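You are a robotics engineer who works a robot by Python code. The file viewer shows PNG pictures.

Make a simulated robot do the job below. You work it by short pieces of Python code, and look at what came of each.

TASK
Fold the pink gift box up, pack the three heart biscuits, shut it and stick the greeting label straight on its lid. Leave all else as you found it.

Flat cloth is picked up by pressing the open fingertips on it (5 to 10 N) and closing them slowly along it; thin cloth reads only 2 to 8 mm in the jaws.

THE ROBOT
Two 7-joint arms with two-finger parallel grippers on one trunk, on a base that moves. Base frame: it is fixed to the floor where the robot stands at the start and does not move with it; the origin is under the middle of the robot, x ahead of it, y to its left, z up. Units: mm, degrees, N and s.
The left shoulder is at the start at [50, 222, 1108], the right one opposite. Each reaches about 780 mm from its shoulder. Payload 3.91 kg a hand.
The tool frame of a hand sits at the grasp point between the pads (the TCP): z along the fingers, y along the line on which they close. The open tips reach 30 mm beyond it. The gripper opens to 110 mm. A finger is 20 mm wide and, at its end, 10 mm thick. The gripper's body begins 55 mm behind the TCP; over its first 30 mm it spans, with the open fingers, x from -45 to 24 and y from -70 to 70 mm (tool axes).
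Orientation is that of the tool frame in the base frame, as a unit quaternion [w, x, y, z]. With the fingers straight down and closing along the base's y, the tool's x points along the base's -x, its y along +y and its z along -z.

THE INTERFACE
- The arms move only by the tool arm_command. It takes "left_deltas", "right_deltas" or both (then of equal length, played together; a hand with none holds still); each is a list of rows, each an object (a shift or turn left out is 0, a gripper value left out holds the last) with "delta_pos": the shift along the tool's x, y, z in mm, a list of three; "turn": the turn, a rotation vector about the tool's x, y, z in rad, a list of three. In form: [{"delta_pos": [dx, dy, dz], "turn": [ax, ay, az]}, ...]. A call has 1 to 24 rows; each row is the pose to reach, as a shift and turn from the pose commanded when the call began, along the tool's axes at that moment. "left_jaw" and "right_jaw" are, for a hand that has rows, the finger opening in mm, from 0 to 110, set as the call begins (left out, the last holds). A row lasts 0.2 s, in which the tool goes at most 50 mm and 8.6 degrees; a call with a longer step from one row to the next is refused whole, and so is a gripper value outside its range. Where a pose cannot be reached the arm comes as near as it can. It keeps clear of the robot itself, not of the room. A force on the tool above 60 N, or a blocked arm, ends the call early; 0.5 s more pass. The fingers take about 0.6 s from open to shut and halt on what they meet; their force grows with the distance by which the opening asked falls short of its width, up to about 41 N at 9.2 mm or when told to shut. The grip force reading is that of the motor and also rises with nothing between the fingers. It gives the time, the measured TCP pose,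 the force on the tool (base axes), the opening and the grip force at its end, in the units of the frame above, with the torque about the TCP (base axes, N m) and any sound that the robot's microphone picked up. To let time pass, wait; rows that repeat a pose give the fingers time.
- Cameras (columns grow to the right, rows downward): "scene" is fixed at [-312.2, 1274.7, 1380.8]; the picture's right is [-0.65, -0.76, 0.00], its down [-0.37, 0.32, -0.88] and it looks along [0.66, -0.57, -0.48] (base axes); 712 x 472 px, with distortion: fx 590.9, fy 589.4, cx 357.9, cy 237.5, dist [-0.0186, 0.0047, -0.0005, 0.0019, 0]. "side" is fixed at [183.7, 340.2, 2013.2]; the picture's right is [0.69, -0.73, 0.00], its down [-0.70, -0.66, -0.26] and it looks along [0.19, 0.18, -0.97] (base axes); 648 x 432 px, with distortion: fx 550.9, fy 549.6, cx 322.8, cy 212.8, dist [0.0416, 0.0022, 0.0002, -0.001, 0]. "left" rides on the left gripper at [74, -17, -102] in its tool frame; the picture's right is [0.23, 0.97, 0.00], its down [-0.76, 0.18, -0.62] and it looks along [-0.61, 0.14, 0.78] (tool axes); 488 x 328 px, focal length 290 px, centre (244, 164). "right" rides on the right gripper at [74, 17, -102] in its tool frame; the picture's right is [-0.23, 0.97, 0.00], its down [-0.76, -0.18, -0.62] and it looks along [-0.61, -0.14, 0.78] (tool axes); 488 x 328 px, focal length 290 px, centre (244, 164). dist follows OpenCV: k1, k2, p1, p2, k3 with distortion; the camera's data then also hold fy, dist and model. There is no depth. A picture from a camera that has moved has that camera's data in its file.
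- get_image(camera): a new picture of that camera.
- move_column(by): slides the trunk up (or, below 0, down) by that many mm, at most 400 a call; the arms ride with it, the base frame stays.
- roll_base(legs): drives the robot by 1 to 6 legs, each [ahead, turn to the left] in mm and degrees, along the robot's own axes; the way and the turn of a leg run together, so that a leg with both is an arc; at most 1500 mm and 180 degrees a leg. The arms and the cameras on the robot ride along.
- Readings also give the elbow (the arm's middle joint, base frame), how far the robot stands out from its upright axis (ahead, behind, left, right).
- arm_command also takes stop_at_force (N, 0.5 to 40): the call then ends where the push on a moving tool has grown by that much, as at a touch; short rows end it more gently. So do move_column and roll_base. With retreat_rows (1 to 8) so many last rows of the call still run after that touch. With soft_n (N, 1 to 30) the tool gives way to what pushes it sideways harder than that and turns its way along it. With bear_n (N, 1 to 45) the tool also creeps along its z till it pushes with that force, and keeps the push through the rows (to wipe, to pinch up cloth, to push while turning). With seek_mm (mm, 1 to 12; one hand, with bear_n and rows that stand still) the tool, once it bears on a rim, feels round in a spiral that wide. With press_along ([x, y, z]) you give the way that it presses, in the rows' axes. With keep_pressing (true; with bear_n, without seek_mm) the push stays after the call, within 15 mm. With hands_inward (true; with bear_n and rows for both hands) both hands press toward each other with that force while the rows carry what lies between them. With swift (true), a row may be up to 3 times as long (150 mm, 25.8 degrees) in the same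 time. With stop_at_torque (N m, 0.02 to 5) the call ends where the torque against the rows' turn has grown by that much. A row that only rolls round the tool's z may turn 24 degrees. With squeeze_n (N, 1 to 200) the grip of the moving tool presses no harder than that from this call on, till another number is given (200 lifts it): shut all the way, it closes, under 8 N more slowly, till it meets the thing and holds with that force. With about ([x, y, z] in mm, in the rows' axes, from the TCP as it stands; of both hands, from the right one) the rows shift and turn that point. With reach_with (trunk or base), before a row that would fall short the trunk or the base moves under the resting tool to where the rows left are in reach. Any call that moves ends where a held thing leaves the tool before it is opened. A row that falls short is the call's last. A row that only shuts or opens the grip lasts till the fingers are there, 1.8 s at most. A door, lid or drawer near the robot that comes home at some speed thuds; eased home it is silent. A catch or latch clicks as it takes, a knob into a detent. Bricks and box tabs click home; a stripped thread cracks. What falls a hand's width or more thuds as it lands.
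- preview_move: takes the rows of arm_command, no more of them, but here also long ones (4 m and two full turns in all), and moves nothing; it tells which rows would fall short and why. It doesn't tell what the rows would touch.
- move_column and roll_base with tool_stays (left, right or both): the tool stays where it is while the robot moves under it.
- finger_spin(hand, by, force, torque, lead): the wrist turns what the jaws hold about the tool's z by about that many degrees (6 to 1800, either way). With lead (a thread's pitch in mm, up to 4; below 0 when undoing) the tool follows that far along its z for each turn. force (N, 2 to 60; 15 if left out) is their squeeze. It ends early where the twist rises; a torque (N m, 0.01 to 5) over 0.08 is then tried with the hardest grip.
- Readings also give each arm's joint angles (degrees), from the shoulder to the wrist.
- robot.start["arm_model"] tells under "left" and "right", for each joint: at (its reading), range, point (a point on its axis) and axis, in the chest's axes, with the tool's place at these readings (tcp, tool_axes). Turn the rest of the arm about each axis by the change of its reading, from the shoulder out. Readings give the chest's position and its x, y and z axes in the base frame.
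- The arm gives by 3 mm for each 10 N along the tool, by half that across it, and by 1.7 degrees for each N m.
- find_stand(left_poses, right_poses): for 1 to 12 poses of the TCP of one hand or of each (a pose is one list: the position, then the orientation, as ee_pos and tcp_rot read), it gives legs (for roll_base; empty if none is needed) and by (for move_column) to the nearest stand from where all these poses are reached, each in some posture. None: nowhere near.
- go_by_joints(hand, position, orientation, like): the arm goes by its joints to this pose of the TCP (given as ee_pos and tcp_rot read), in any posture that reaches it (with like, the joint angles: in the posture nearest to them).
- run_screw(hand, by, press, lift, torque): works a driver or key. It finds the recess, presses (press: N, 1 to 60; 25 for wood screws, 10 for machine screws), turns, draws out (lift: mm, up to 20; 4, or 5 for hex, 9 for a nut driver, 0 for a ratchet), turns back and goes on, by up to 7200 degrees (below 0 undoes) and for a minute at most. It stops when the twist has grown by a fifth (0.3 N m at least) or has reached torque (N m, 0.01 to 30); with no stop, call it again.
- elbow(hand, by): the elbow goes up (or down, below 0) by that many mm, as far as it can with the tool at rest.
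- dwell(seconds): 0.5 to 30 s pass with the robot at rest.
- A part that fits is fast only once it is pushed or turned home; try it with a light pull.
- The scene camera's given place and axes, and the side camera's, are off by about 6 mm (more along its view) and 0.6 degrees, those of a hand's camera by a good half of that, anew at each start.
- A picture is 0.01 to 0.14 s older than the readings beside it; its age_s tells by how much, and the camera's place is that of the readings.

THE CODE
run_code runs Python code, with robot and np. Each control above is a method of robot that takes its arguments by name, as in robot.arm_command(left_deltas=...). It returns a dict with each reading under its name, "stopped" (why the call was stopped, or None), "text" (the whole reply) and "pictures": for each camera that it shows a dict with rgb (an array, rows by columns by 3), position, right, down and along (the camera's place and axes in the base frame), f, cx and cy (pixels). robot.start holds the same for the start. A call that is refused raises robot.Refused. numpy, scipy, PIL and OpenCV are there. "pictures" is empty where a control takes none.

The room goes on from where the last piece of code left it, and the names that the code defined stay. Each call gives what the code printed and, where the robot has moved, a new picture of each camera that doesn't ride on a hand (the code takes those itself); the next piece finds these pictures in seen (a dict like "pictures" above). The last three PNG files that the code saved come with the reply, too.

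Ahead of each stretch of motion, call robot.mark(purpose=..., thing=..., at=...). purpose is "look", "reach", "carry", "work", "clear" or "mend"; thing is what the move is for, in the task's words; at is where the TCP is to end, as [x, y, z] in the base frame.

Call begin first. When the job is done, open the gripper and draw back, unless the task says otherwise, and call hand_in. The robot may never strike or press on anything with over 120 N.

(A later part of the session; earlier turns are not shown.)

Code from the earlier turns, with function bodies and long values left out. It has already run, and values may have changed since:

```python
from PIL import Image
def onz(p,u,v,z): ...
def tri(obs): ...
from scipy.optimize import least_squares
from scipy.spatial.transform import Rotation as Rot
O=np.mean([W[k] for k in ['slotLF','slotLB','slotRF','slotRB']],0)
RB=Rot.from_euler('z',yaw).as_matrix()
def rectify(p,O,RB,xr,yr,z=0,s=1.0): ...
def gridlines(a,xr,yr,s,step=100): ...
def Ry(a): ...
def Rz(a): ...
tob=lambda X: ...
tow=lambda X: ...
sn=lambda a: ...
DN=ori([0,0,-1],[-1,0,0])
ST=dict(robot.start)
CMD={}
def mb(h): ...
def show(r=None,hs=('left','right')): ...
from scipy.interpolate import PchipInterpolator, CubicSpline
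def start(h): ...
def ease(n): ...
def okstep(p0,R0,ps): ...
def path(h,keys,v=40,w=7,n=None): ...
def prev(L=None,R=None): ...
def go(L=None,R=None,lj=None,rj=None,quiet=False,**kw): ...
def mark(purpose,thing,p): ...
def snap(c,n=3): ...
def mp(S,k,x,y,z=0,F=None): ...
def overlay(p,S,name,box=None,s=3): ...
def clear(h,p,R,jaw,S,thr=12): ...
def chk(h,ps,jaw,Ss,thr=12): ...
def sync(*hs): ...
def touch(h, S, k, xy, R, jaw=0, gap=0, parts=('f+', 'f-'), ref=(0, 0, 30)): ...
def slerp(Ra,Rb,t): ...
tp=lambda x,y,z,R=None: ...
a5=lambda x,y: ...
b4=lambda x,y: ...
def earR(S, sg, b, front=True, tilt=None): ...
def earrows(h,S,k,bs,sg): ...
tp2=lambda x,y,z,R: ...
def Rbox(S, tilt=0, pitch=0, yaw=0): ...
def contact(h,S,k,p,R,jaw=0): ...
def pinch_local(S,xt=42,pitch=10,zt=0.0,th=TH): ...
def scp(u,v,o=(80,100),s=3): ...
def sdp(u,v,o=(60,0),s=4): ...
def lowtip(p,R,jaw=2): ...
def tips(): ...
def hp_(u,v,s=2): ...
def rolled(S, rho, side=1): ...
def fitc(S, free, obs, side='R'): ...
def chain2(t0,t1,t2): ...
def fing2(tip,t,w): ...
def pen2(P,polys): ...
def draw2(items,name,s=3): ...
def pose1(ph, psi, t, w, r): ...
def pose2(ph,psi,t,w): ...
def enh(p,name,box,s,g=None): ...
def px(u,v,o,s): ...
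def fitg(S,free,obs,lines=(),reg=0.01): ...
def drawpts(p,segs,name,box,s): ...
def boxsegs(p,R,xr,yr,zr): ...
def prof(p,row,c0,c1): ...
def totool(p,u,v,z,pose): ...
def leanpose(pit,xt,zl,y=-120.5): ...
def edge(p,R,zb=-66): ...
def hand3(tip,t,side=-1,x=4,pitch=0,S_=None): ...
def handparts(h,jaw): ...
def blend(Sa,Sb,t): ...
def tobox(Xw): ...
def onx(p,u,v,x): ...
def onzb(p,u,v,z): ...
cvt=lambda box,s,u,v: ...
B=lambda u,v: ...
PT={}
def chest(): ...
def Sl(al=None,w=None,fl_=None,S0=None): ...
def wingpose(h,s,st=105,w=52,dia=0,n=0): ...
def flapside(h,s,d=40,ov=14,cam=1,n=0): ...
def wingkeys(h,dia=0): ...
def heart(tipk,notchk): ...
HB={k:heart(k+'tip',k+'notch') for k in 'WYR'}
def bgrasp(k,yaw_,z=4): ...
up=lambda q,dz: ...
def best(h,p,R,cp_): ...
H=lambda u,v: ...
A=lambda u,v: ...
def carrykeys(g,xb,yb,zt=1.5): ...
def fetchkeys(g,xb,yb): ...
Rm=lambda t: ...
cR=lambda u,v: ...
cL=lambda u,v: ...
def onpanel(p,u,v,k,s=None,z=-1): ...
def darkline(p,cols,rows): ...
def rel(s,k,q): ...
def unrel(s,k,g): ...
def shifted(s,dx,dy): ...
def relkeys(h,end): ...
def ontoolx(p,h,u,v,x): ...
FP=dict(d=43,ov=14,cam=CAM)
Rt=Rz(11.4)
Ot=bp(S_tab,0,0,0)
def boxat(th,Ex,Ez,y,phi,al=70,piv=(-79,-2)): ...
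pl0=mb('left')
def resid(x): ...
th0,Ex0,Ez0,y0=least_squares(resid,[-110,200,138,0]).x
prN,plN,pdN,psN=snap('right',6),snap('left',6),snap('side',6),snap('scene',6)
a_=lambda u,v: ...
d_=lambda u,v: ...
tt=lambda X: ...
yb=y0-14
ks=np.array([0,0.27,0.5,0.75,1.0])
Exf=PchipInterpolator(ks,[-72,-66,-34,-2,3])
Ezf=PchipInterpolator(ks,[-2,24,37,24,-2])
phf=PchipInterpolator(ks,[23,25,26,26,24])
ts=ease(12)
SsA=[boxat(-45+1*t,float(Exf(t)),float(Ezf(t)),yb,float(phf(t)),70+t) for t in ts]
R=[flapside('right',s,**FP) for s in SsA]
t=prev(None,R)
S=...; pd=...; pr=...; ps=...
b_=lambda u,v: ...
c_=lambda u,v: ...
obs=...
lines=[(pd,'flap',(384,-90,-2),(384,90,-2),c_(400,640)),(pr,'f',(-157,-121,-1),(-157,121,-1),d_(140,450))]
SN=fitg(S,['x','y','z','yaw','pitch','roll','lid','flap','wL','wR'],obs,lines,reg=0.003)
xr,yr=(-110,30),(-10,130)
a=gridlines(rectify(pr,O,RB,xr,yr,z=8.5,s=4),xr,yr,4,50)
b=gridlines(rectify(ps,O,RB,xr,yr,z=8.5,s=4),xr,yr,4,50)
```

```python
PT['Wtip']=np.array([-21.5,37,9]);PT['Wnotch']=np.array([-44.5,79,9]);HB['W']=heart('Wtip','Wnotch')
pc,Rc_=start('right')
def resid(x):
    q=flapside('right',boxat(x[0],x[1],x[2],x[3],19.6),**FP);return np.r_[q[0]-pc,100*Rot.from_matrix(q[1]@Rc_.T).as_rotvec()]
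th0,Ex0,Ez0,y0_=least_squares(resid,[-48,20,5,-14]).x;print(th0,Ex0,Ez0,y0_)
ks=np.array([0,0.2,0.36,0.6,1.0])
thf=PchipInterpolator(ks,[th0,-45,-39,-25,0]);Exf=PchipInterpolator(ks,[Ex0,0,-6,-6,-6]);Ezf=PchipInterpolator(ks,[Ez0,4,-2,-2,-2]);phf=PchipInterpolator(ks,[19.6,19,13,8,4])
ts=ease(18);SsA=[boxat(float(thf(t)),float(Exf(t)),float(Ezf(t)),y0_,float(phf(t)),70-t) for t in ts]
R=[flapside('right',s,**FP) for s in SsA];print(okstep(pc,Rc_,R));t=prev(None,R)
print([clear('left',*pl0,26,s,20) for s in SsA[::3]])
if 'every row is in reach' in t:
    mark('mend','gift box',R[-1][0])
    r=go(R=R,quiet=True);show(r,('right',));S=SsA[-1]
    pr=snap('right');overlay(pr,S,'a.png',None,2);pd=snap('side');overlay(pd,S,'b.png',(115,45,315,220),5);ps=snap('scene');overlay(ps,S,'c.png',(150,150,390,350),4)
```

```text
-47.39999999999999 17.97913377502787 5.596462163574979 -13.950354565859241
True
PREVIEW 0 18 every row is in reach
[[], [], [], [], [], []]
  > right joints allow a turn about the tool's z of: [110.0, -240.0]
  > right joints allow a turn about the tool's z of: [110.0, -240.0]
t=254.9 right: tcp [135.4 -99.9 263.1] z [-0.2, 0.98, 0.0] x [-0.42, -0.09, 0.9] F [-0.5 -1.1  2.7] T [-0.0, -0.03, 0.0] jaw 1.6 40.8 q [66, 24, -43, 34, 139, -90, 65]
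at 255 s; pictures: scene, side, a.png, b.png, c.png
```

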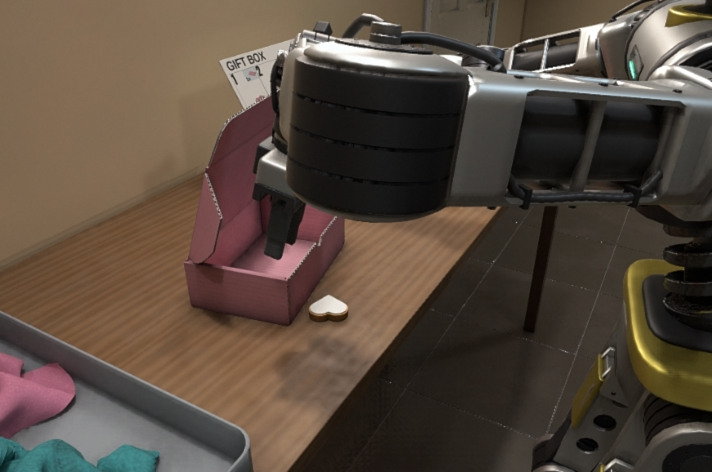

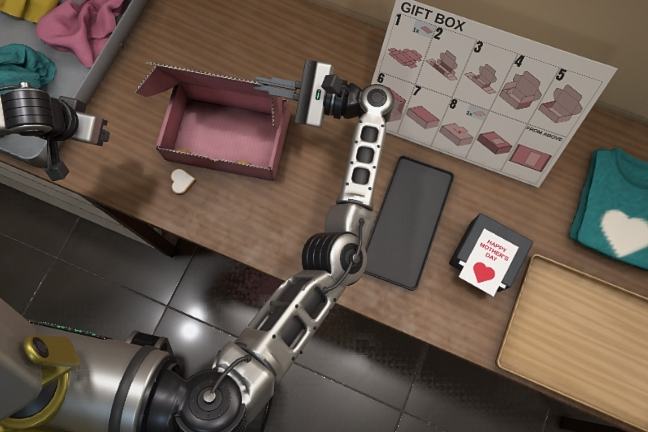

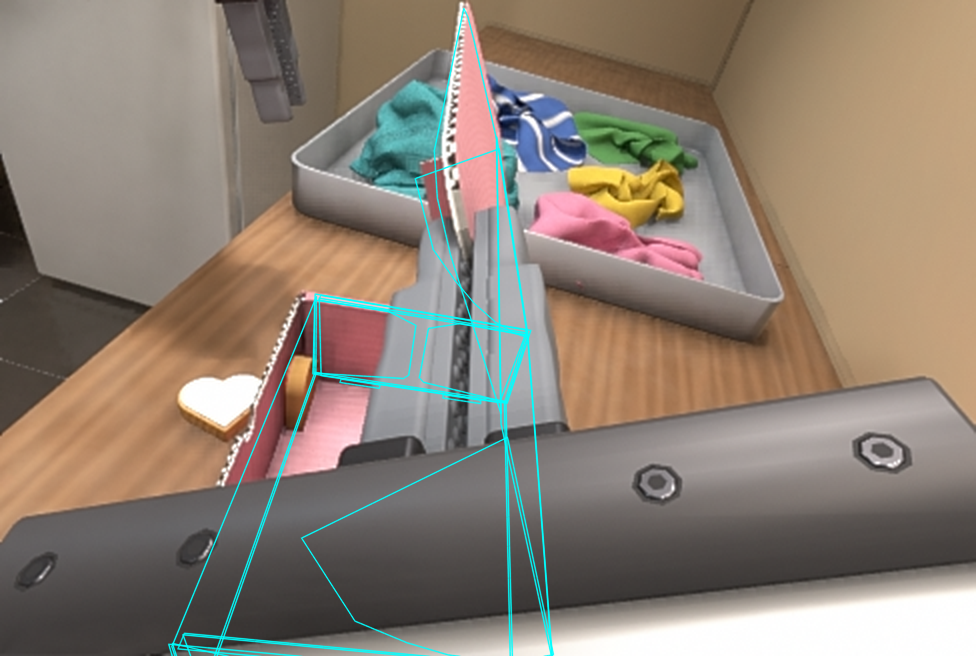

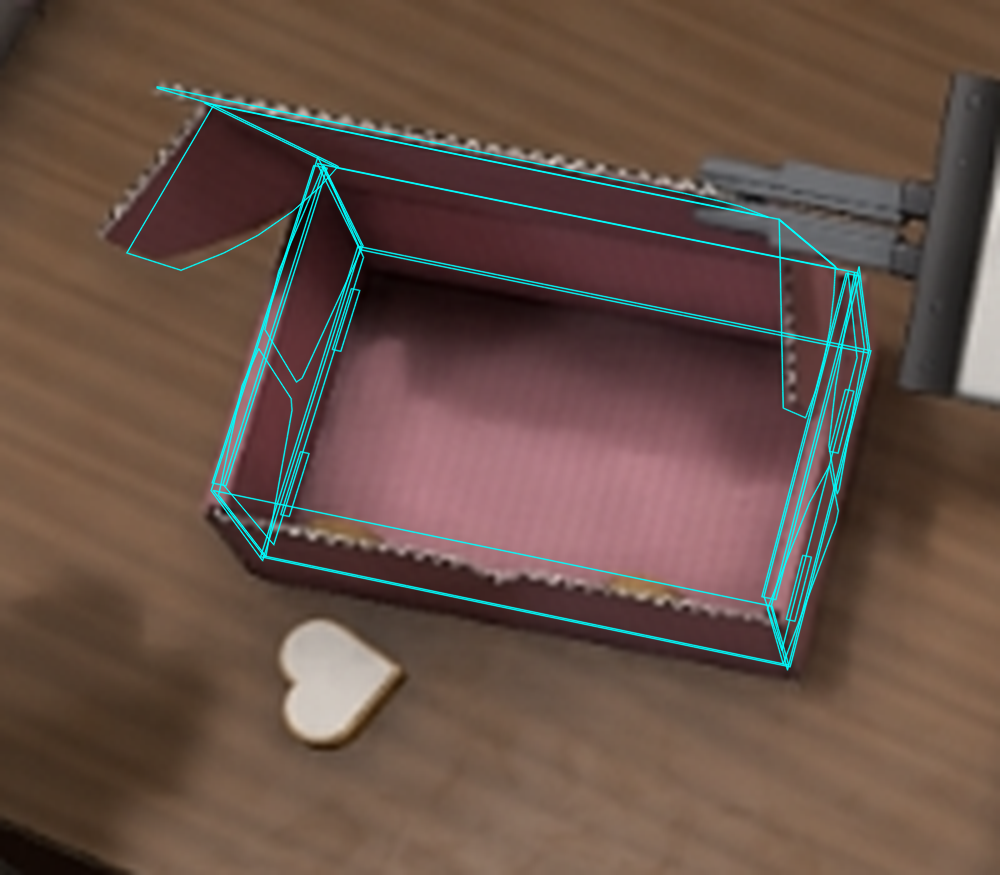

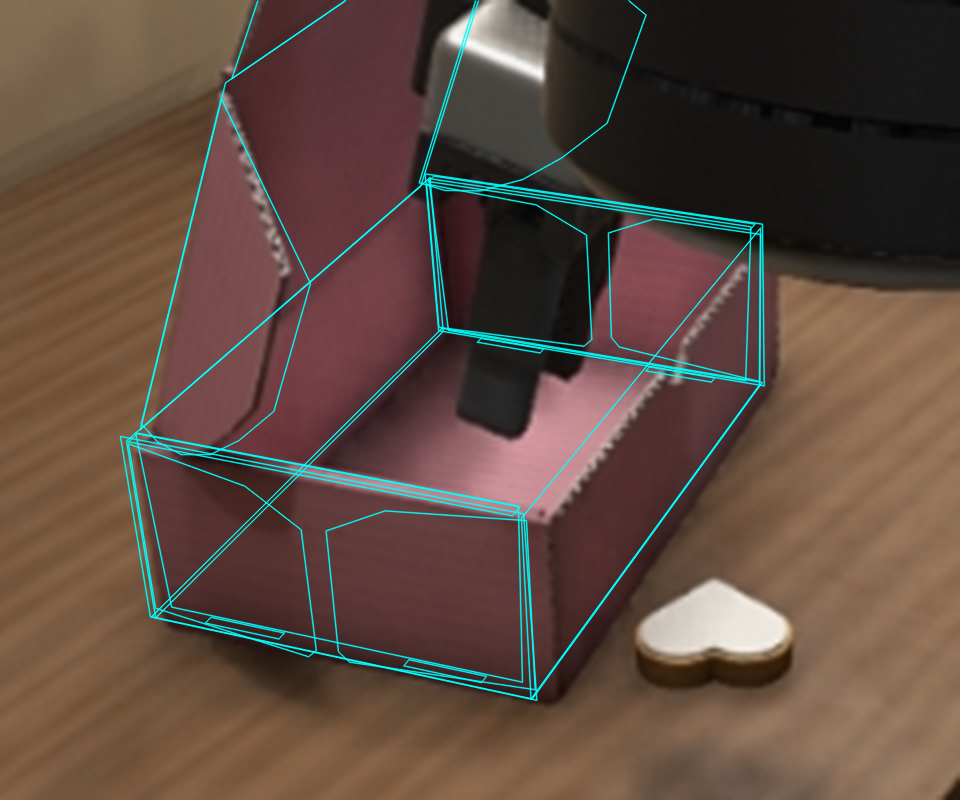

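```python
prP,pdP,psP,plP=snap('right',6),snap('side',6),snap('scene',6),snap('left',6)
enh(prP,'a.png',(80,130,200,250),9,0.8);enh(pdP,'b.png',(130,55,300,200),7,0.8);enh(psP,'c.png',(175,150,365,335),6,0.8)
```

```text
at 255 s; pictures: a.png, b.png, c.png
```

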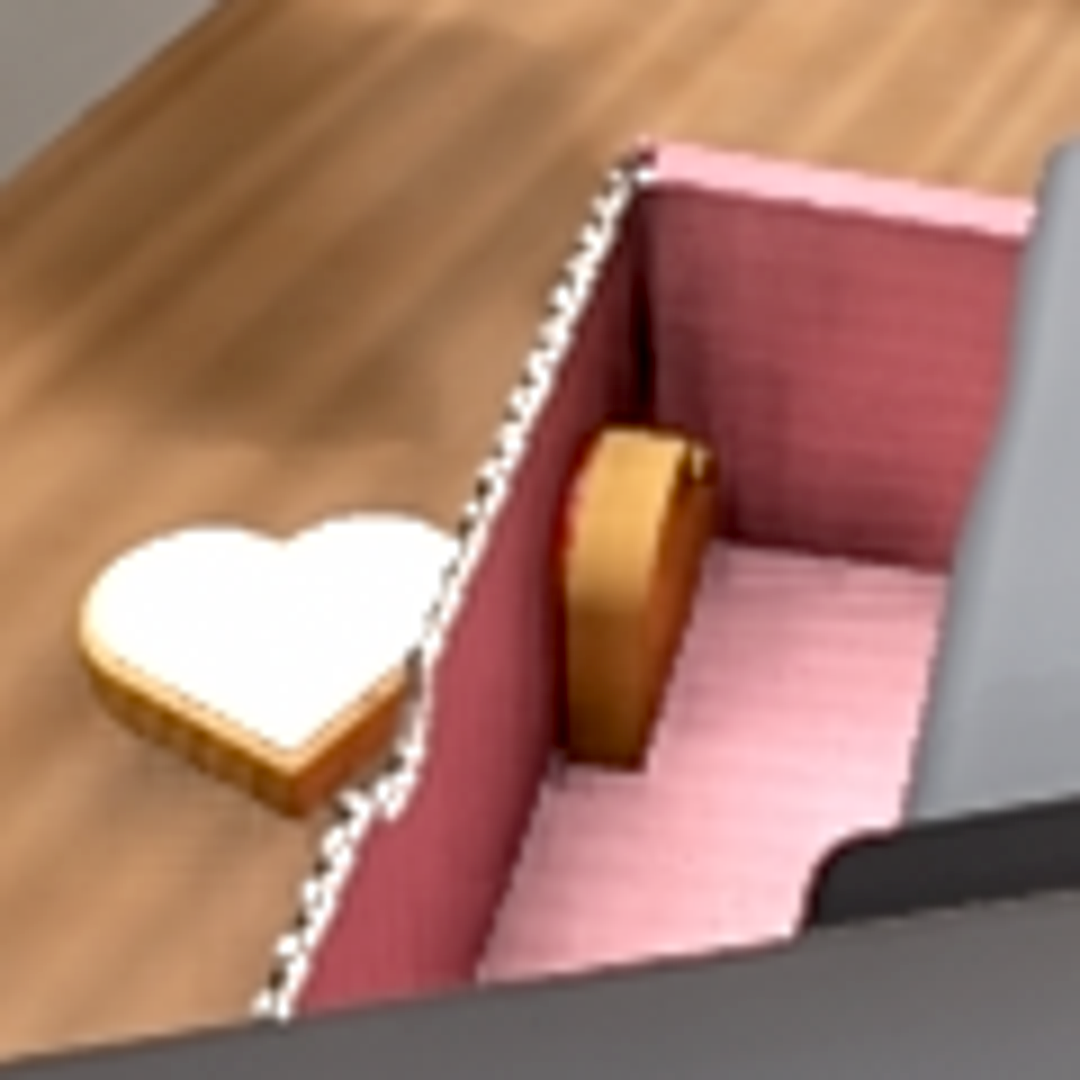

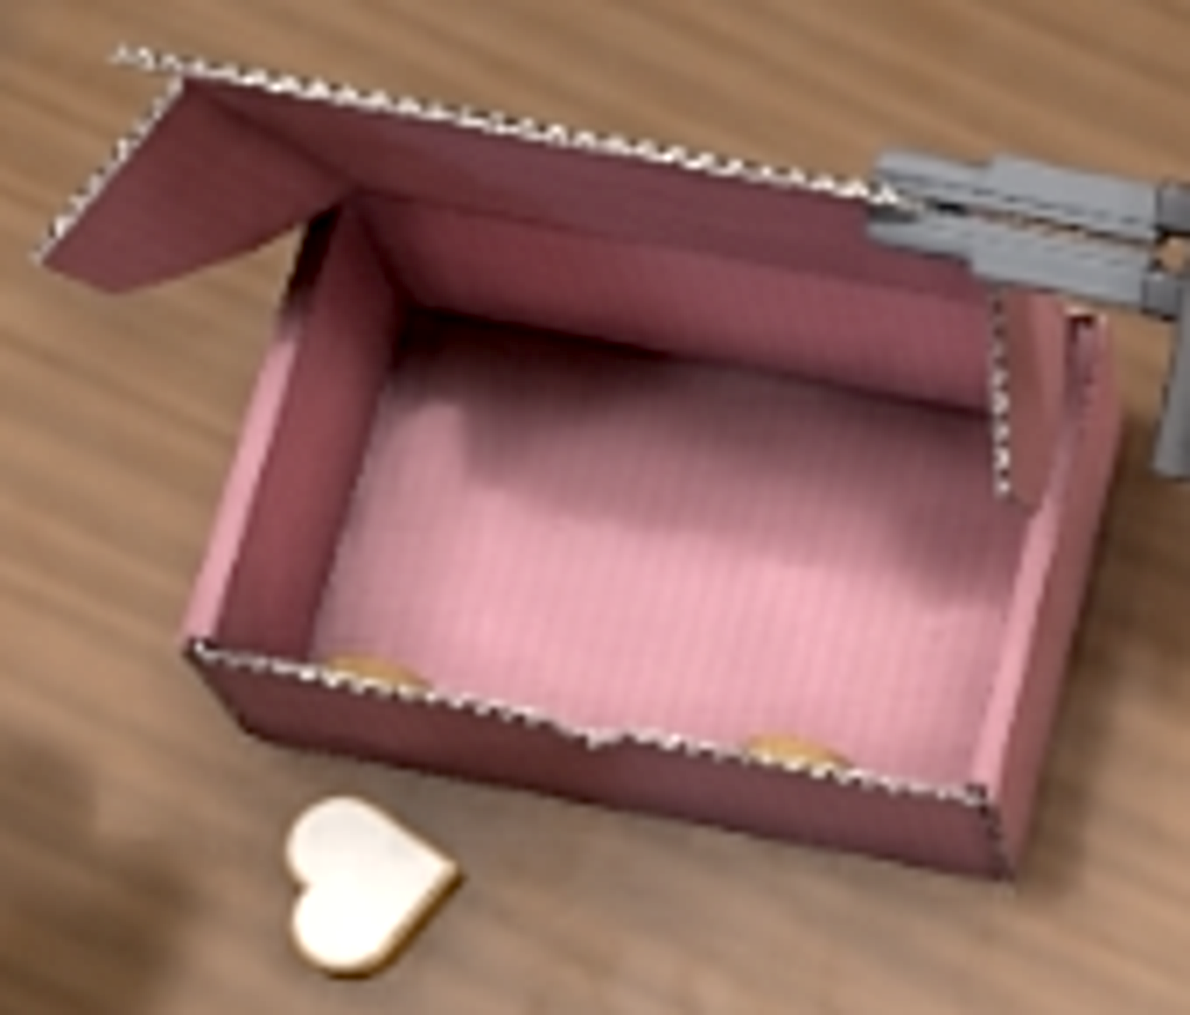

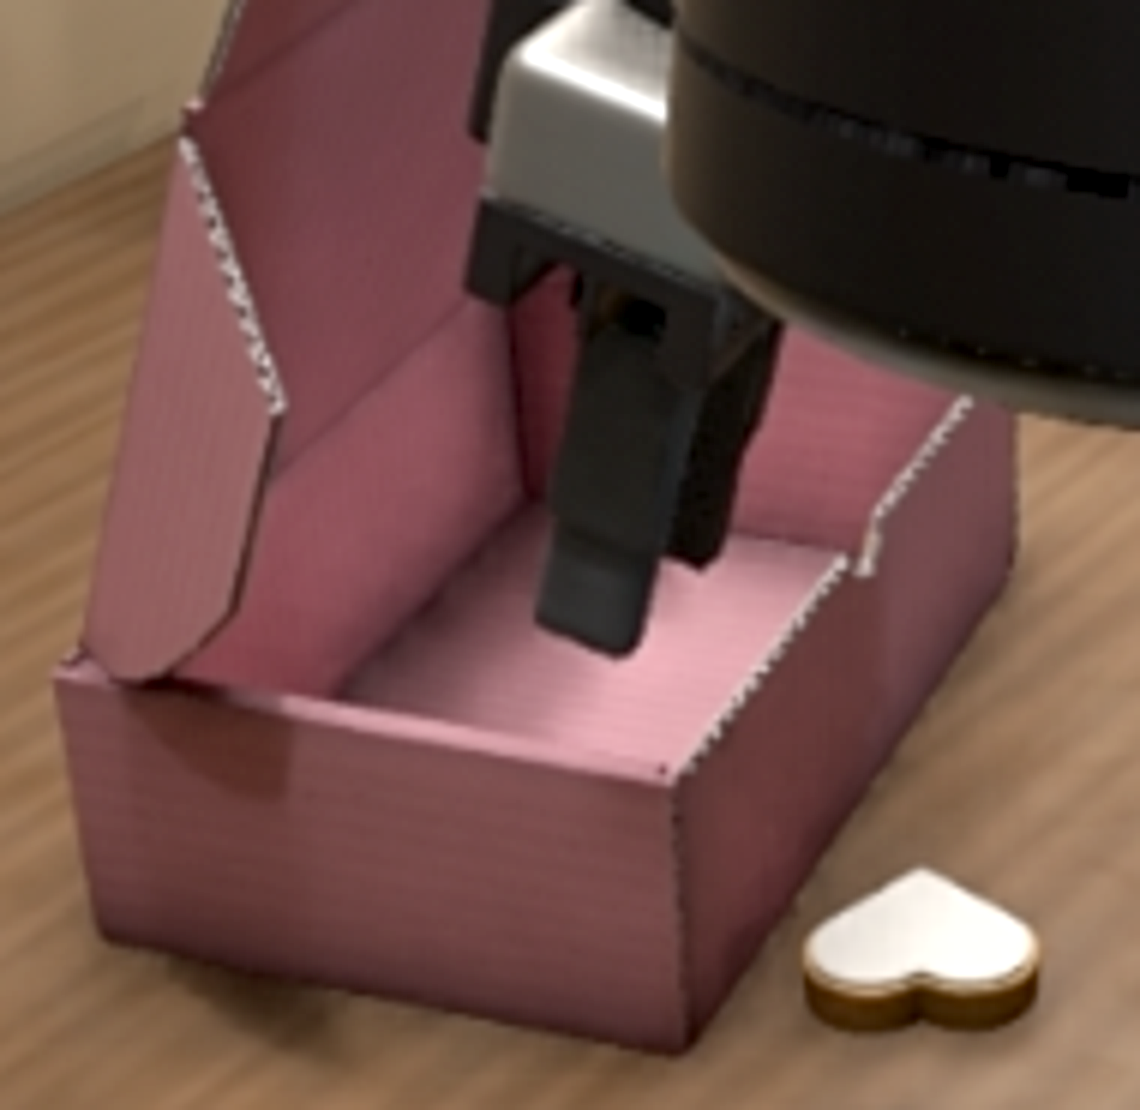

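```python
a_=lambda u,v:cvt((80,130),9,u,v);c_=lambda u,v:cvt((130,55),7,u,v);b_=lambda u,v:cvt((175,150),6,u,v)
obs=[(psP,'oL',(80.3,122,-2),b_(98,938)),(psP,'oL',(80.3,202.5,-2),b_(54,674)),(psP,'oL',(-80.3,122,-2),b_(686,1053)),(psP,'oL',(-80.3,202.5,-2),b_(672,785)),(psP,'oR',(-80.3,-122,-2),b_(1016,560)),(psP,'wL',(280.5,181.5,-1),b_(278,412)),(psP,'wL',(225,181.5,-1),b_(238,605)),(psP,'lid',(312,112,-1),b_(192,106)),
(pdP,'oL',(-80.3,202.5,-2),c_(181,647)),(pdP,'oL',(-80.3,122,-2),c_(252,738)),(pdP,'oR',(-80.3,-122,-2),c_(1012,878)),(pdP,'oR',(-80.3,-202.5,-2),c_(992,795)),(pdP,'oR',(80.3,-202.5,-2),c_(1108,318)),(pdP,'wR',(280.5,-181.5,-1),c_(1003,497)),(pdP,'wL',(280.5,181.5,-1),c_(36,262)),(pdP,'wL',(225,181.5,0),c_(115,295)),
(prP,'oL',(-80.3,202.5,-1),a_(642,140))]
lines=[(pdP,'flap',(384,-90,-1),(384,90,-1),c_(500,127)),(prP,'f',(-157,-121,-1),(-157,121,-1),a_(272,1000)),(prP,'f',(-157,-121,-1),(-157,121,-1),a_(520,400)),(pdP,'f',(-157,-121,-1),(-157,121,-1),c_(800,768)),(prP,'base',(-78,-121,0),(-78,121,0),a_(480,975))]
S=fitg(S,['x','y','yaw','lid','flap','wL','wR','f','b'],obs,lines,reg=0.003);print('alpha',180-S['b']-S['lid'])
print('hand in flap',rel(S,'flap',mb('right')))
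print('red foot',onzb(prP,*a_(565,765),0),onzb(prP,*a_(643,768),0),'top',onzb(prP,*a_(600,430),50),onzb(prP,*a_(685,436),50))
print('apex side',onzb(pdP,*c_(372,658),50),onzb(pdP,*c_(797,736),50))
for nm,a,b,c in(('tip',(290,768),(921,866),(462,872)),('notch',(283,545),(920,980),(303,888))):
    X,e=tri([(prP,*a_(*a)),(psP,*b_(*b)),(pdP,*c_(*c))]);print(nm,tob(X),tobox(X),np.round(e,1));PT['W'+nm]=tob(X)
HB['W']=heart('Wtip','Wnotch');print(HB['W'])
```

```text
{'x': 98.5, 'y': 15.6, 'yaw': 12.4, 'lid': 17.8, 'flap': 8.7, 'wL': 50.7, 'wR': 80.2, 'f': 87.6, 'b': 90.3} res [0.7 2.2 0.5 2.2 2.1 0.7 1.1 0.6 0.8 0.7 0.9 0.9 1.2 0.4 0.6 0.4 0.8] [-0.   0.2 -0.3  0.  -0.5]
alpha 71.87922894286321
hand in flap (array([ 355.2, -120.8,   -1.3]), array([[ 1., -0., -0.],
       [ 0., -0.,  1.],
       [-0., -1., -0.]]))
red foot [-76.9  61.8   0. ] [-65.   63.2   0. ] top [-77.6  86.9  50. ] [-64.9  88.3  50. ]
apex side [-63.9  76.8  50. ] [-62.9 -57.1  50. ]
tip [-21.6  35.7   9.8] [-113.1   45.4    9.8] [0.8 1.3 1.6]
notch [-47.1  77.5   9.9] [-129.    91.6    9.9] [0.5 0.7 0.4]
(array([-34.3,  56.6]), np.float64(121.34857346879078))
at 255 s; pictures: none, as the robot has not moved
```

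```python
S['z']=0;S['pitch']=0;S['roll']=0
def bgrasp2(k,yaw_,z,pit):
    p,R=bgrasp(k,yaw_,z);R2=Rz(yaw_)@Ry(-pit)@DN;return p+30*R[:,2]-30*R2[:,2],R2
gW=bgrasp2('W',-13.7,2.2,12)
back=lambda q,d:(q[0]-d*q[1][:,2],q[1])
L=path('left',[(back(gW,75)[0]+[0,14,0],slerp(start('left')[1],gW[1],0.75),40),(*back(gW,24),28),(*gW,12)])
print(len(L));chk('left',L,64,S,9);t=prev(L,None)
if 'every row is in reach' in t:
    mark('mend','white heart biscuit',gW[0])
    r=go(L=L,lj=64,quiet=True);show(None)
    pl=snap('left');overlay(pl,S,'a.png',None,2)
```

```text
9
left 7 [('f+', 'table', 5), ('f-', 'table', 5)]
left 8 [('f+', 'table', 2), ('f-', 'table', 2)]
PREVIEW 9 0 every row is in reach
  > left joints allow a turn about the tool's z of: [230.0, -170.0]
t=257.0 left: tcp [-35.7  68.1  33.3] z [0.2, -0.05, -0.98] x [-0.95, 0.23, -0.21] F [ 0.6  0.1 -0.1] T [0.0, 0.0, 0.03] jaw 64.2 0.0 q [82, 21, -110, 92, 71, -61, 55]
t=257.0 right: tcp [135.4 -99.8 263.1] z [-0.2, 0.98, 0.0] x [-0.42, -0.09, 0.9] F [-1.7  0.1  2.6] T [0.03, -0.03, 0.07] jaw 1.6 40.4 q [66, 24, -43, 34, 139, -90, 65]
at 257 s; pictures: scene, side, a.png
```

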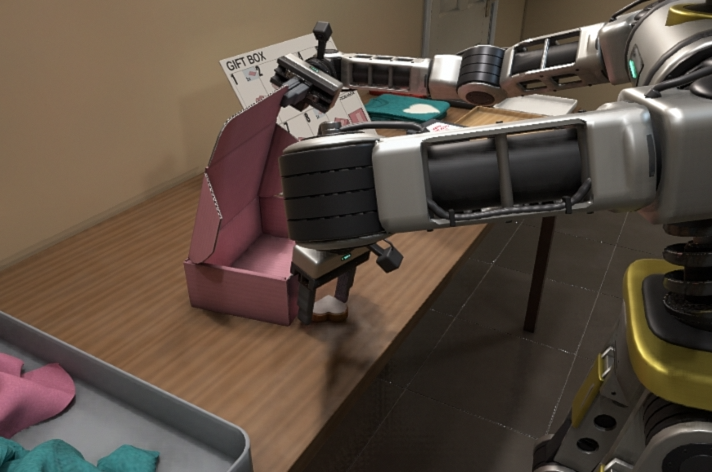

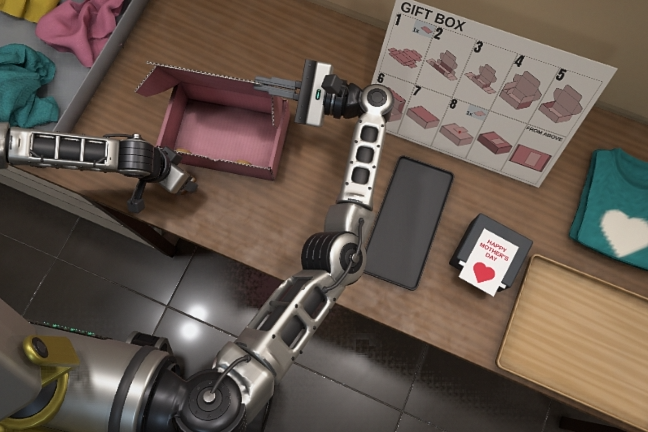

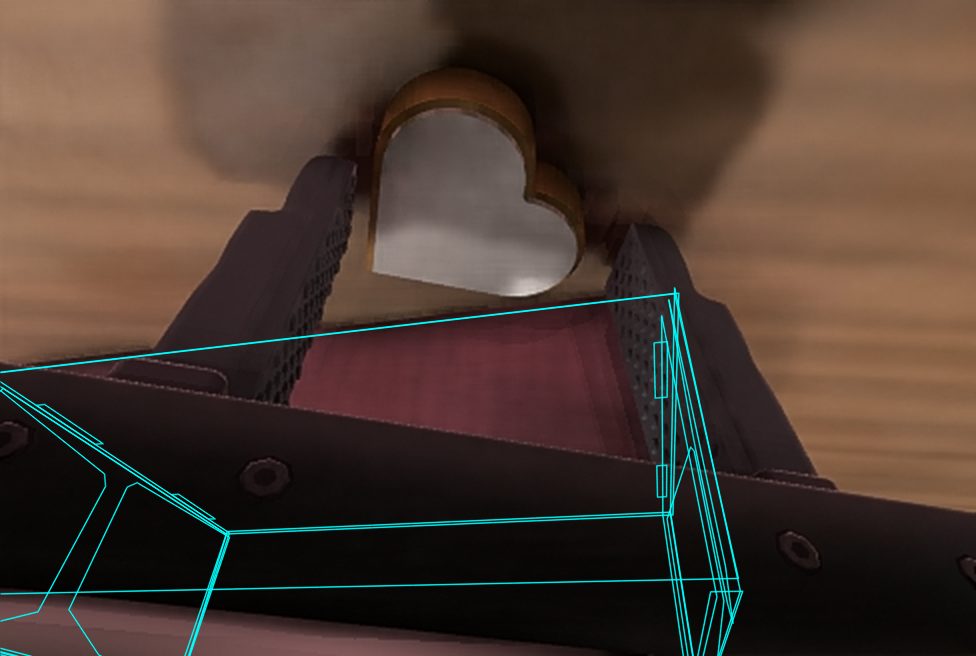

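```python
gW2=up(gW,-1.5)
r=go(L=[gW2],lj=0,squeeze_n=10,quiet=True);show(None)
if 47<ST['left_grip_width']<54:
    Rw_=gW[1];zt=(mb('left')[0]+30*Rw_[:,2])[2]+2-0.8
    ks=[(*up(gW2,24),22),(*tp2(-118,58,78,Rw_),40),(*tp2(-92,42,103,Rw_),34),(*tp2(-42,26,98,Rw_),34),(*tp2(-18,20,55,Rw_),36),(*tp2(-12,20,22,Rw_),30),(*tp2(-12,20,zt,Rw_),12)]
    L=path('left',ks);print(len(L),zt);chk('left',L,52,S,9)
    for p,R in L:
        th=np.linspace(0,6.28,24);X=p+30*R[:,2]+np.c_[34*np.cos(th),34*np.sin(th),0*th];X=np.array([tobox(tow(x)) for x in X])
        if X[:,0].min()<-76 and X[:,0].max()>-86: print('over wall',np.round(X[:,2].min()-5),np.round(X[:,0].mean()))
    t=prev(L,None)
```

```text
> left joints allow a turn about the tool's z of: [230.0, -170.0]
t=258.6 left: tcp [-36.3  68.2  32.1] z [0.21, -0.05, -0.98] x [-0.95, 0.23, -0.21] F [-0.2  0.2 -0.3] T [-0.01, 0.0, 0.02] jaw 49.9 12.2 q [82, 21, -110, 93, 70, -60, 55]
t=258.6 right: tcp [135.4 -99.7 263.1] z [-0.2, 0.98, 0.0] x [-0.42, -0.09, 0.9] F [-0.6  0.   3.5] T [0.03, -0.01, 0.04] jaw 1.6 41.3 q [66, 24, -43, 34, 139, -90, 65]
11 3.9107758927927856
left 9 [('f+', 'table', 6), ('f+', 'base', 4), ('f-', 'table', 6), ('f-', 'base', 4)]
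left 10 [('f+', 'table', 4), ('f+', 'base', 2), ('f-', 'table', 4), ('f-', 'base', 2)]
over wall 5.0 -116.0
over wall 33.0 -116.0
over wall 70.0 -117.0
over wall 95.0 -99.0
over wall 97.0 -70.0
PREVIEW 11 0 every row is in reach
at 259 s; pictures: scene, side
```

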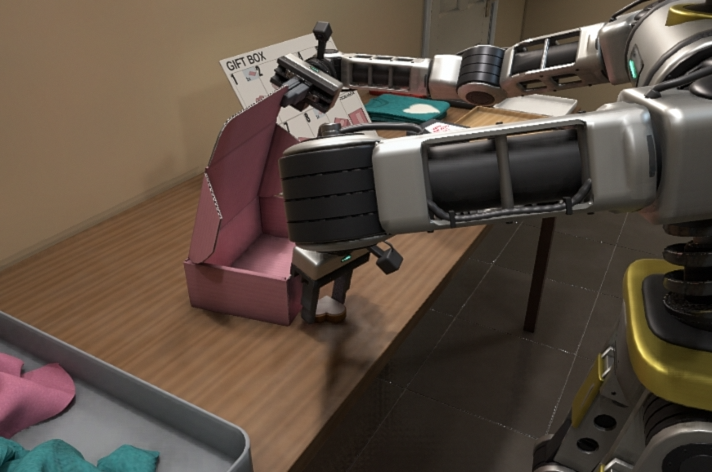

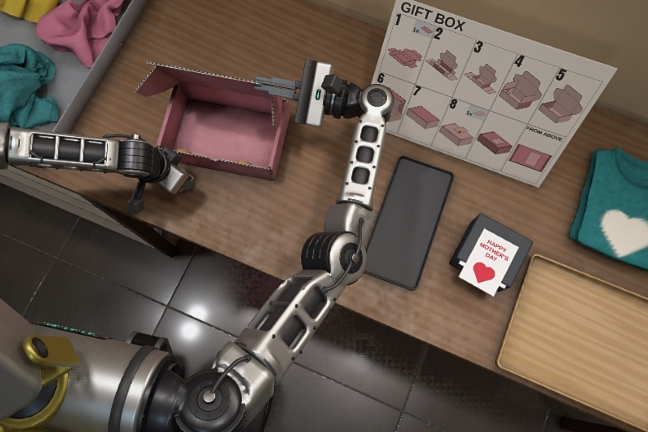

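```python
ks=[(*up(gW2,24),22),(*tp2(-121,58,80,Rw_),40),(*tp2(-92,42,106,Rw_),34),(*tp2(-40,26,100,Rw_),34),(*tp2(-18,20,55,Rw_),36),(*tp2(-12,20,22,Rw_),30),(*tp2(-12,20,zt,Rw_),12)]
L=path('left',ks,n=15)
mark('mend','white heart biscuit',L[-1][0])
r=go(L=L,quiet=True);show(r);tips()
pl=snap('left',5);overlay(pl,S,'a.png',None,2);enh(pl,'b.png',(0,0,488,328),2,0.7)
```

```text
> left joints allow a turn about the tool's z of: [200.0, -140.0]
  > left joints allow a turn about the tool's z of: [200.0, -140.0]
t=262.0 left: tcp [78.5 36.1 34.3] z [0.21, -0.05, -0.98] x [-0.95, 0.23, -0.21] F [ 0.6 -0.7  0. ] T [-0.01, 0.03, -0.03] jaw 49.9 11.7 q [78, 1, -103, 51, 82, -62, 30]
t=262.0 right: tcp [135.6 -99.7 263.1] z [-0.2, 0.98, 0.0] x [-0.42, -0.09, 0.9] F [-0.3  0.3  3.1] T [0.03, -0.02, 0.06] jaw 1.6 40.2 q [67, 25, -46, 34, 141, -90, 64]
left tip [-9.5 21.5  4.9]
right tip [ 11.9 -90.6 263.1]
at 262 s; pictures: scene, side, a.png, b.png
```

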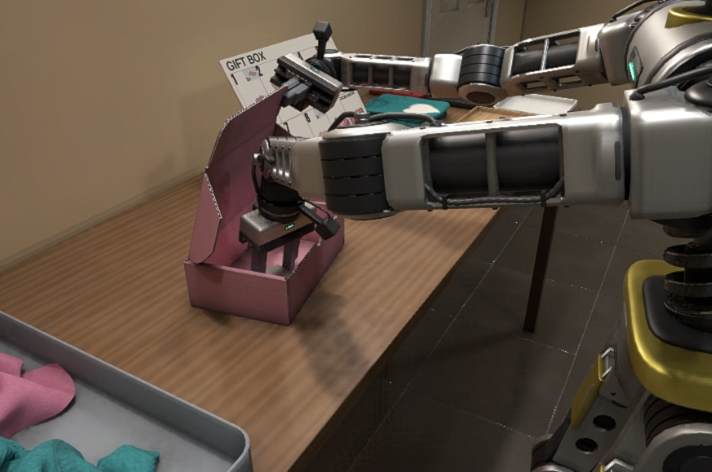

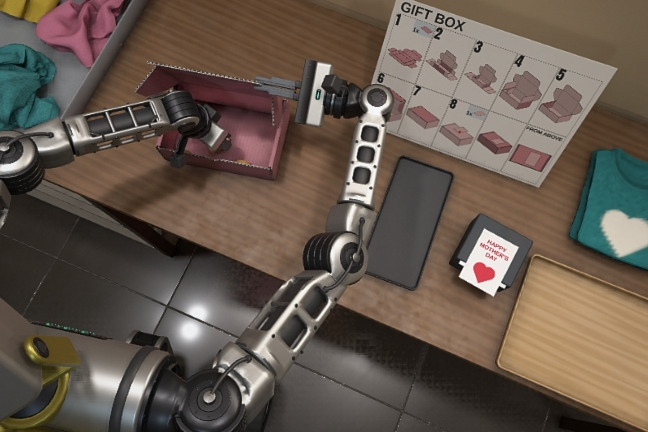

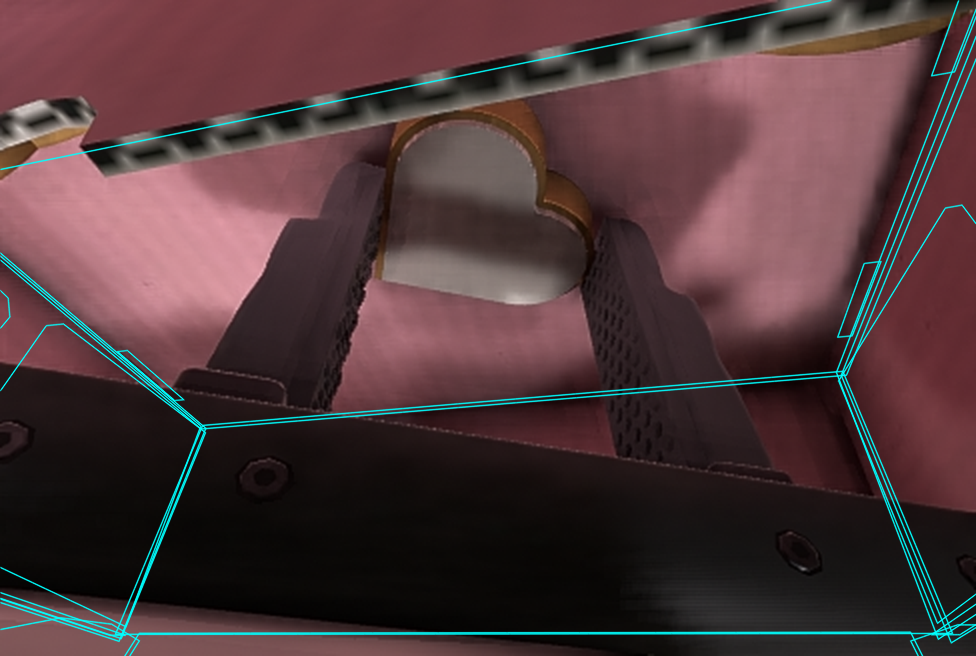

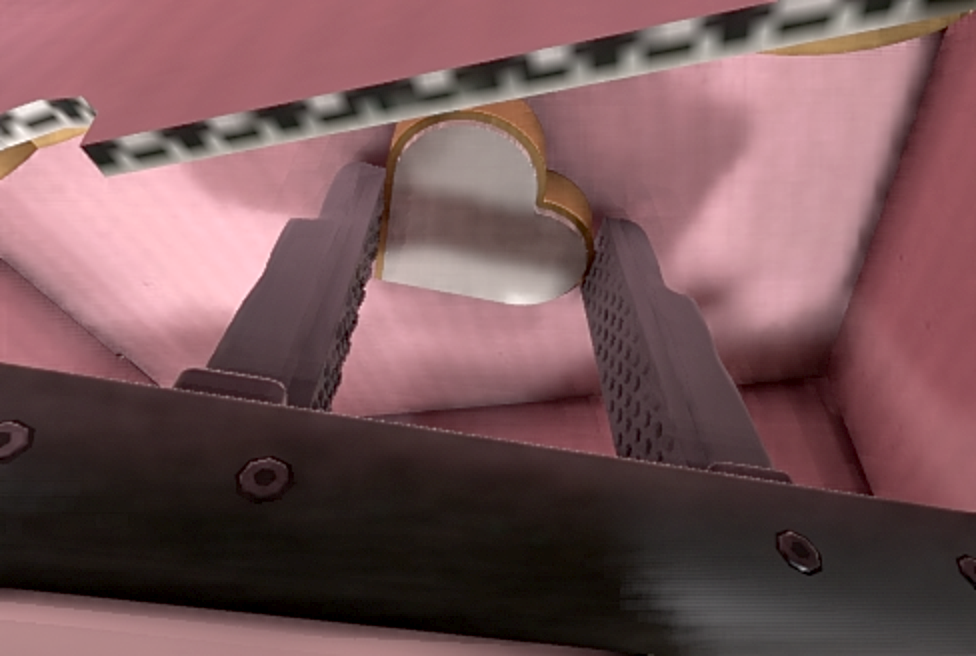

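```python
print('wall inner edge',[np.round(onzb(pl,*d_(*uv),77.5),1).tolist() for uv in((105,175),(400,113),(700,60),(940,15))])
print('wall outer edge',[np.round(onzb(pl,*d_(*uv),77.5),1).tolist() for uv in((82,148),(400,83),(700,22))])
for z in(50,47): print(z,'red',[np.round(onzb(pl,*d_(*uv),z),1).tolist() for uv in((770,52),(850,52),(920,36))],'yel',[np.round(onzb(pl,*d_(*uv),z),1).tolist() for uv in((2,178),(35,150),(85,135))])
print('floor corners',[np.round(onzb(pl,*d_(*uv),0),1).tolist() for uv in((828,376),(945,28),(3,258),(160,388),(400,414))])
enh(pl,'a.png',(360,0,488,50),8,0.7);enh(pl,'b.png',(0,35,80,100),12,0.7)
```

```text
wall inner edge [[-79.2, 9.2, 77.5], [-79.6, 34.8, 77.5], [-79.3, 55.5, 77.5], [-79.2, 69.3, 77.5]]
wall outer edge [[-81.8, 9.2, 77.5], [-81.8, 35.6, 77.5], [-81.7, 55.4, 77.5]]
50 red [[-64.1, 68.4, 50.0], [-62.3, 76.8, 50.0], [-62.7, 83.5, 50.0]] yel [[-67.1, -34.0, 50.0], [-70.0, -25.3, 50.0], [-70.6, -16.6, 50.0]]
47 red [[-62.4, 69.3, 47.0], [-60.6, 78.1, 47.0], [-61.0, 85.1, 47.0]] yel [[-65.6, -37.7, 47.0], [-68.6, -28.6, 47.0], [-69.3, -19.6, 47.0]]
floor corners [[79.2, 116.8, 0.0], [-35.2, 114.6, 0.0], [-18.9, -120.6, 0.0], [49.4, -119.1, 0.0], [80.9, -34.6, 0.0]]
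at 262 s; pictures: a.png, b.png
```

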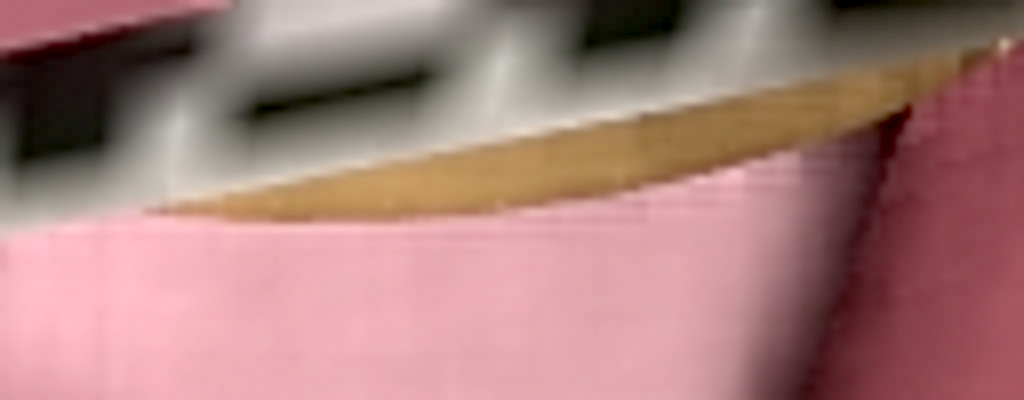

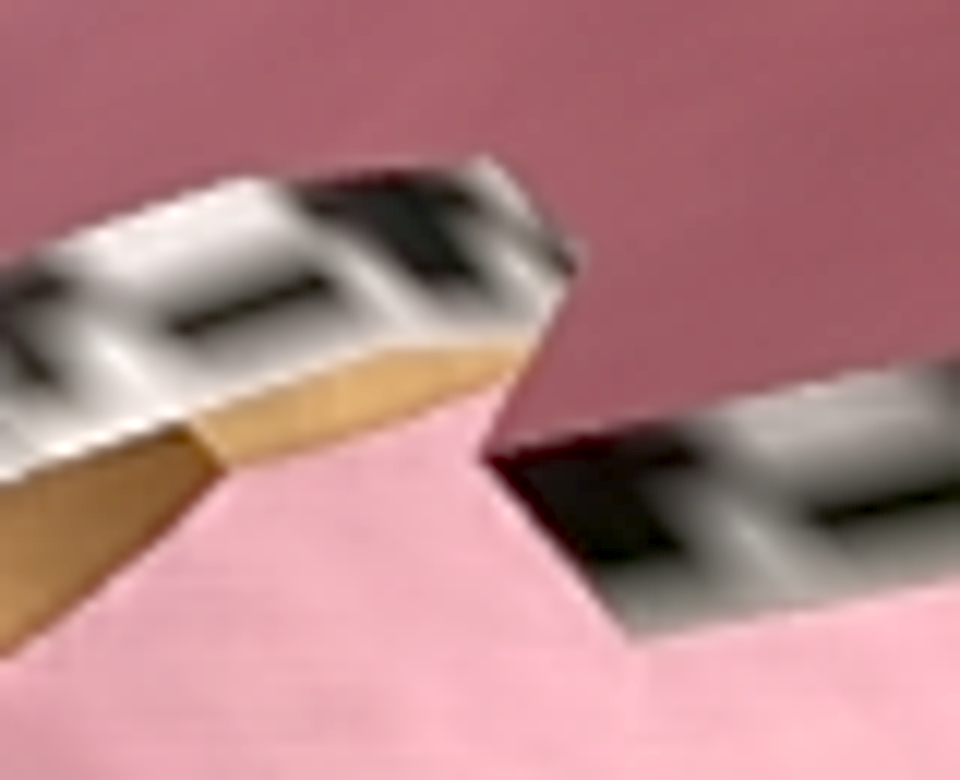

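```python
print(onx(pl,*cvt((0,35),12,228,468),-63))
R3_=Rbox(S,0,3,0)
ks=[(*tp2(-13,20,24,Rw_),22),(*tp2(-36,2,62,slerp(Rw_,R3_,0.6)),34),(*tp2(-63,-24,62,R3_),26),(*tp2(-63,-24,56,R3_),10)]
L=[up(start('left'),-0.7)]+path('left',ks);chk('left',L,58,S,9);t=prev(L,None)
if 'every row is in reach' in t:
    mark('mend','yellow heart biscuit',L[-1][0])
    r=go(L=L,lj=58,squeeze_n=200,quiet=True);show(None,('left',));tips()
    L=[tp2(-63,-24,z,R3_) for z in(53,51,49,47,45)]
    r=go(L=L,stop_at_force=1.5,quiet=True);show(r);tips()
    pl=snap('left');enh(pl,'a.png',(0,0,488,328),2,0.7)
```

```text
[-63.  -42.5  33.8]
left 0 [('f+', 'table', 3), ('f+', 'base', 1), ('f-', 'table', 3), ('f-', 'base', 1)]
left 6 [('f+', 'f', 7), ('f-', 'f', 7)]
left 7 [('f+', 'f', 7), ('f-', 'f', 7)]
PREVIEW 8 0 every row is in reach
  > left joints allow a turn about the tool's z of: [230.0, -110.0]
t=264.2 left: tcp [ 42.2 -19.7  87.1] z [0.06, 0.02, -1.0] x [-0.97, -0.21, -0.06] F [-0.1  0.5 -1.2] T [-0.0, 0.02, 0.0] jaw 58.3 0.0 q [84, -6, -102, 52, 89, -76, 61]
left tip [-60.8 -22.3  57.1]
right tip [ 11.8 -90.6 263. ]
  > left joints allow a turn about the tool's z of: [230.0, -110.0]
  > stopped in row 4 (left hand): the force on the tool changed by as much as was asked; the commanded pose now lies on the row's line, as far along as the tool got
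STOPPED: stopped in row 4 (left hand): the force on the tool changed by as much as was asked; the commanded pose now lies on the row's line, as far along as the tool got
  > left joints allow a turn about the tool's z of: [230.0, -110.0]
  > stopped in row 4 (left hand): the force on the tool changed by as much as was asked; the commanded pose now lies on the row's line, as far along as the tool got
t=265.6 left: tcp [ 41.8 -19.   80.4] z [0.06, 0.01, -1.0] x [-0.98, -0.21, -0.06] F [-0.5 -0.3 -0.1] T [-0.0, 0.02, 0.0] jaw 58.3 0.6 q [83, -7, -102, 51, 88, -75, 60]
t=265.6 right: tcp [135.4 -99.7 263. ] z [-0.2, 0.98, 0.0] x [-0.42, -0.09, 0.9] F [0.9 0.7 0.2] T [0.03, -0.02, 0.01] jaw 1.6 41.3 q [66, 25, -46, 34, 141, -90, 64]
left tip [-61.1 -21.6  50.4]
right tip [ 11.7 -90.6 263. ]
at 266 s; pictures: scene, side, a.png
```

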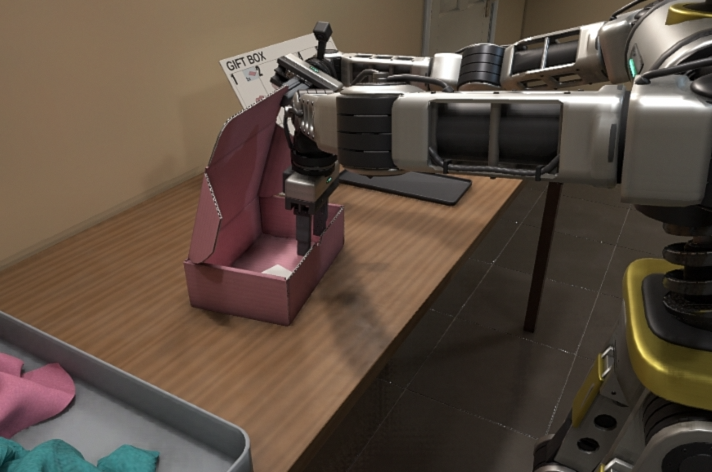

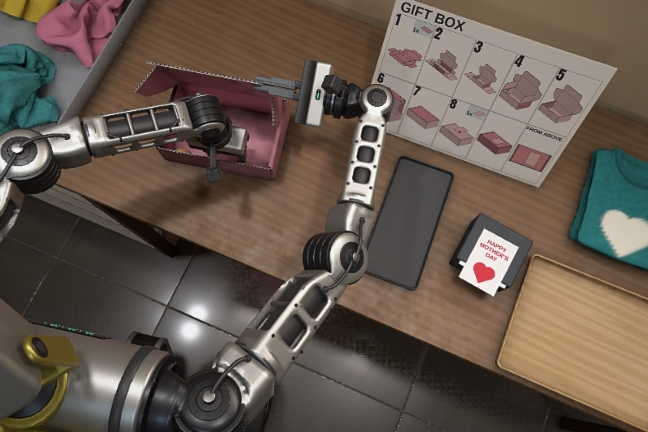

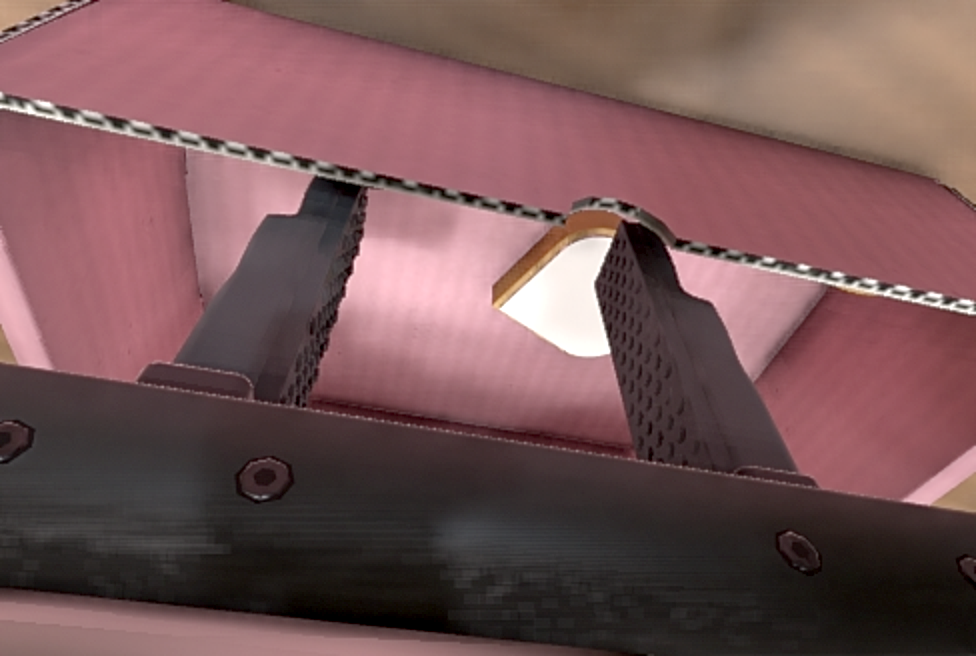

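```python
sync('left','right')
def dragrows(y): return [tp2(x,y,z+10*sn(pit),Rbox(S,0,pit,0)) for x,z,pit in((-62,48.6,3),(-59,48.6,3.5),(-54,48.8,4.5),(-48,48.6,6),(-42,48,7.5),(-37,48.5,8.5))]
L=dragrows(-24.5);q=L[-1]
ks=[(*tp2(-36,-10,60,q[1]),14),(*tp2(-54,30,63,Rbox(S,0,5,0)),26),(*tp2(-63,43,57,R3_),12)]
CMD['left']=(tow(q[0]),RB@q[1]);L+=path('left',ks);sync('left');chk('left',L,58,S,8)
mark('mend','yellow heart biscuit',q[0])
r=go(L=L,quiet=True);show(r);tips()
pl=snap('left');enh(pl,'a.png',(0,0,488,328),2,0.7);pd=snap('side');enh(pd,'b.png',(130,55,300,200),6,0.8)
```

```text
> left joints allow a turn about the tool's z of: [230.0, -110.0]
  > left joints allow a turn about the tool's z of: [230.0, -110.0]
t=268.5 left: tcp [26.4 42.5 87.7] z [0.05, 0.01, -1.0] x [-0.98, -0.21, -0.05] F [ 0.2  0.2 -0.4] T [0.02, -0.03, 0.01] jaw 58.3 0.0 q [85, 7, -102, 66, 88, -75, 62]
t=268.5 right: tcp [135.4 -99.7 263.3] z [-0.2, 0.98, 0.0] x [-0.42, -0.09, 0.9] F [-0.4  0.3  1. ] T [-0.08, -0.06, -0.01] jaw 1.6 41.5 q [66, 25, -46, 34, 141, -90, 64]
left tip [-63.2  41.6  57.7]
right tip [ 11.7 -90.6 263.3]
at 268 s; pictures: scene, side, a.png, b.png
```

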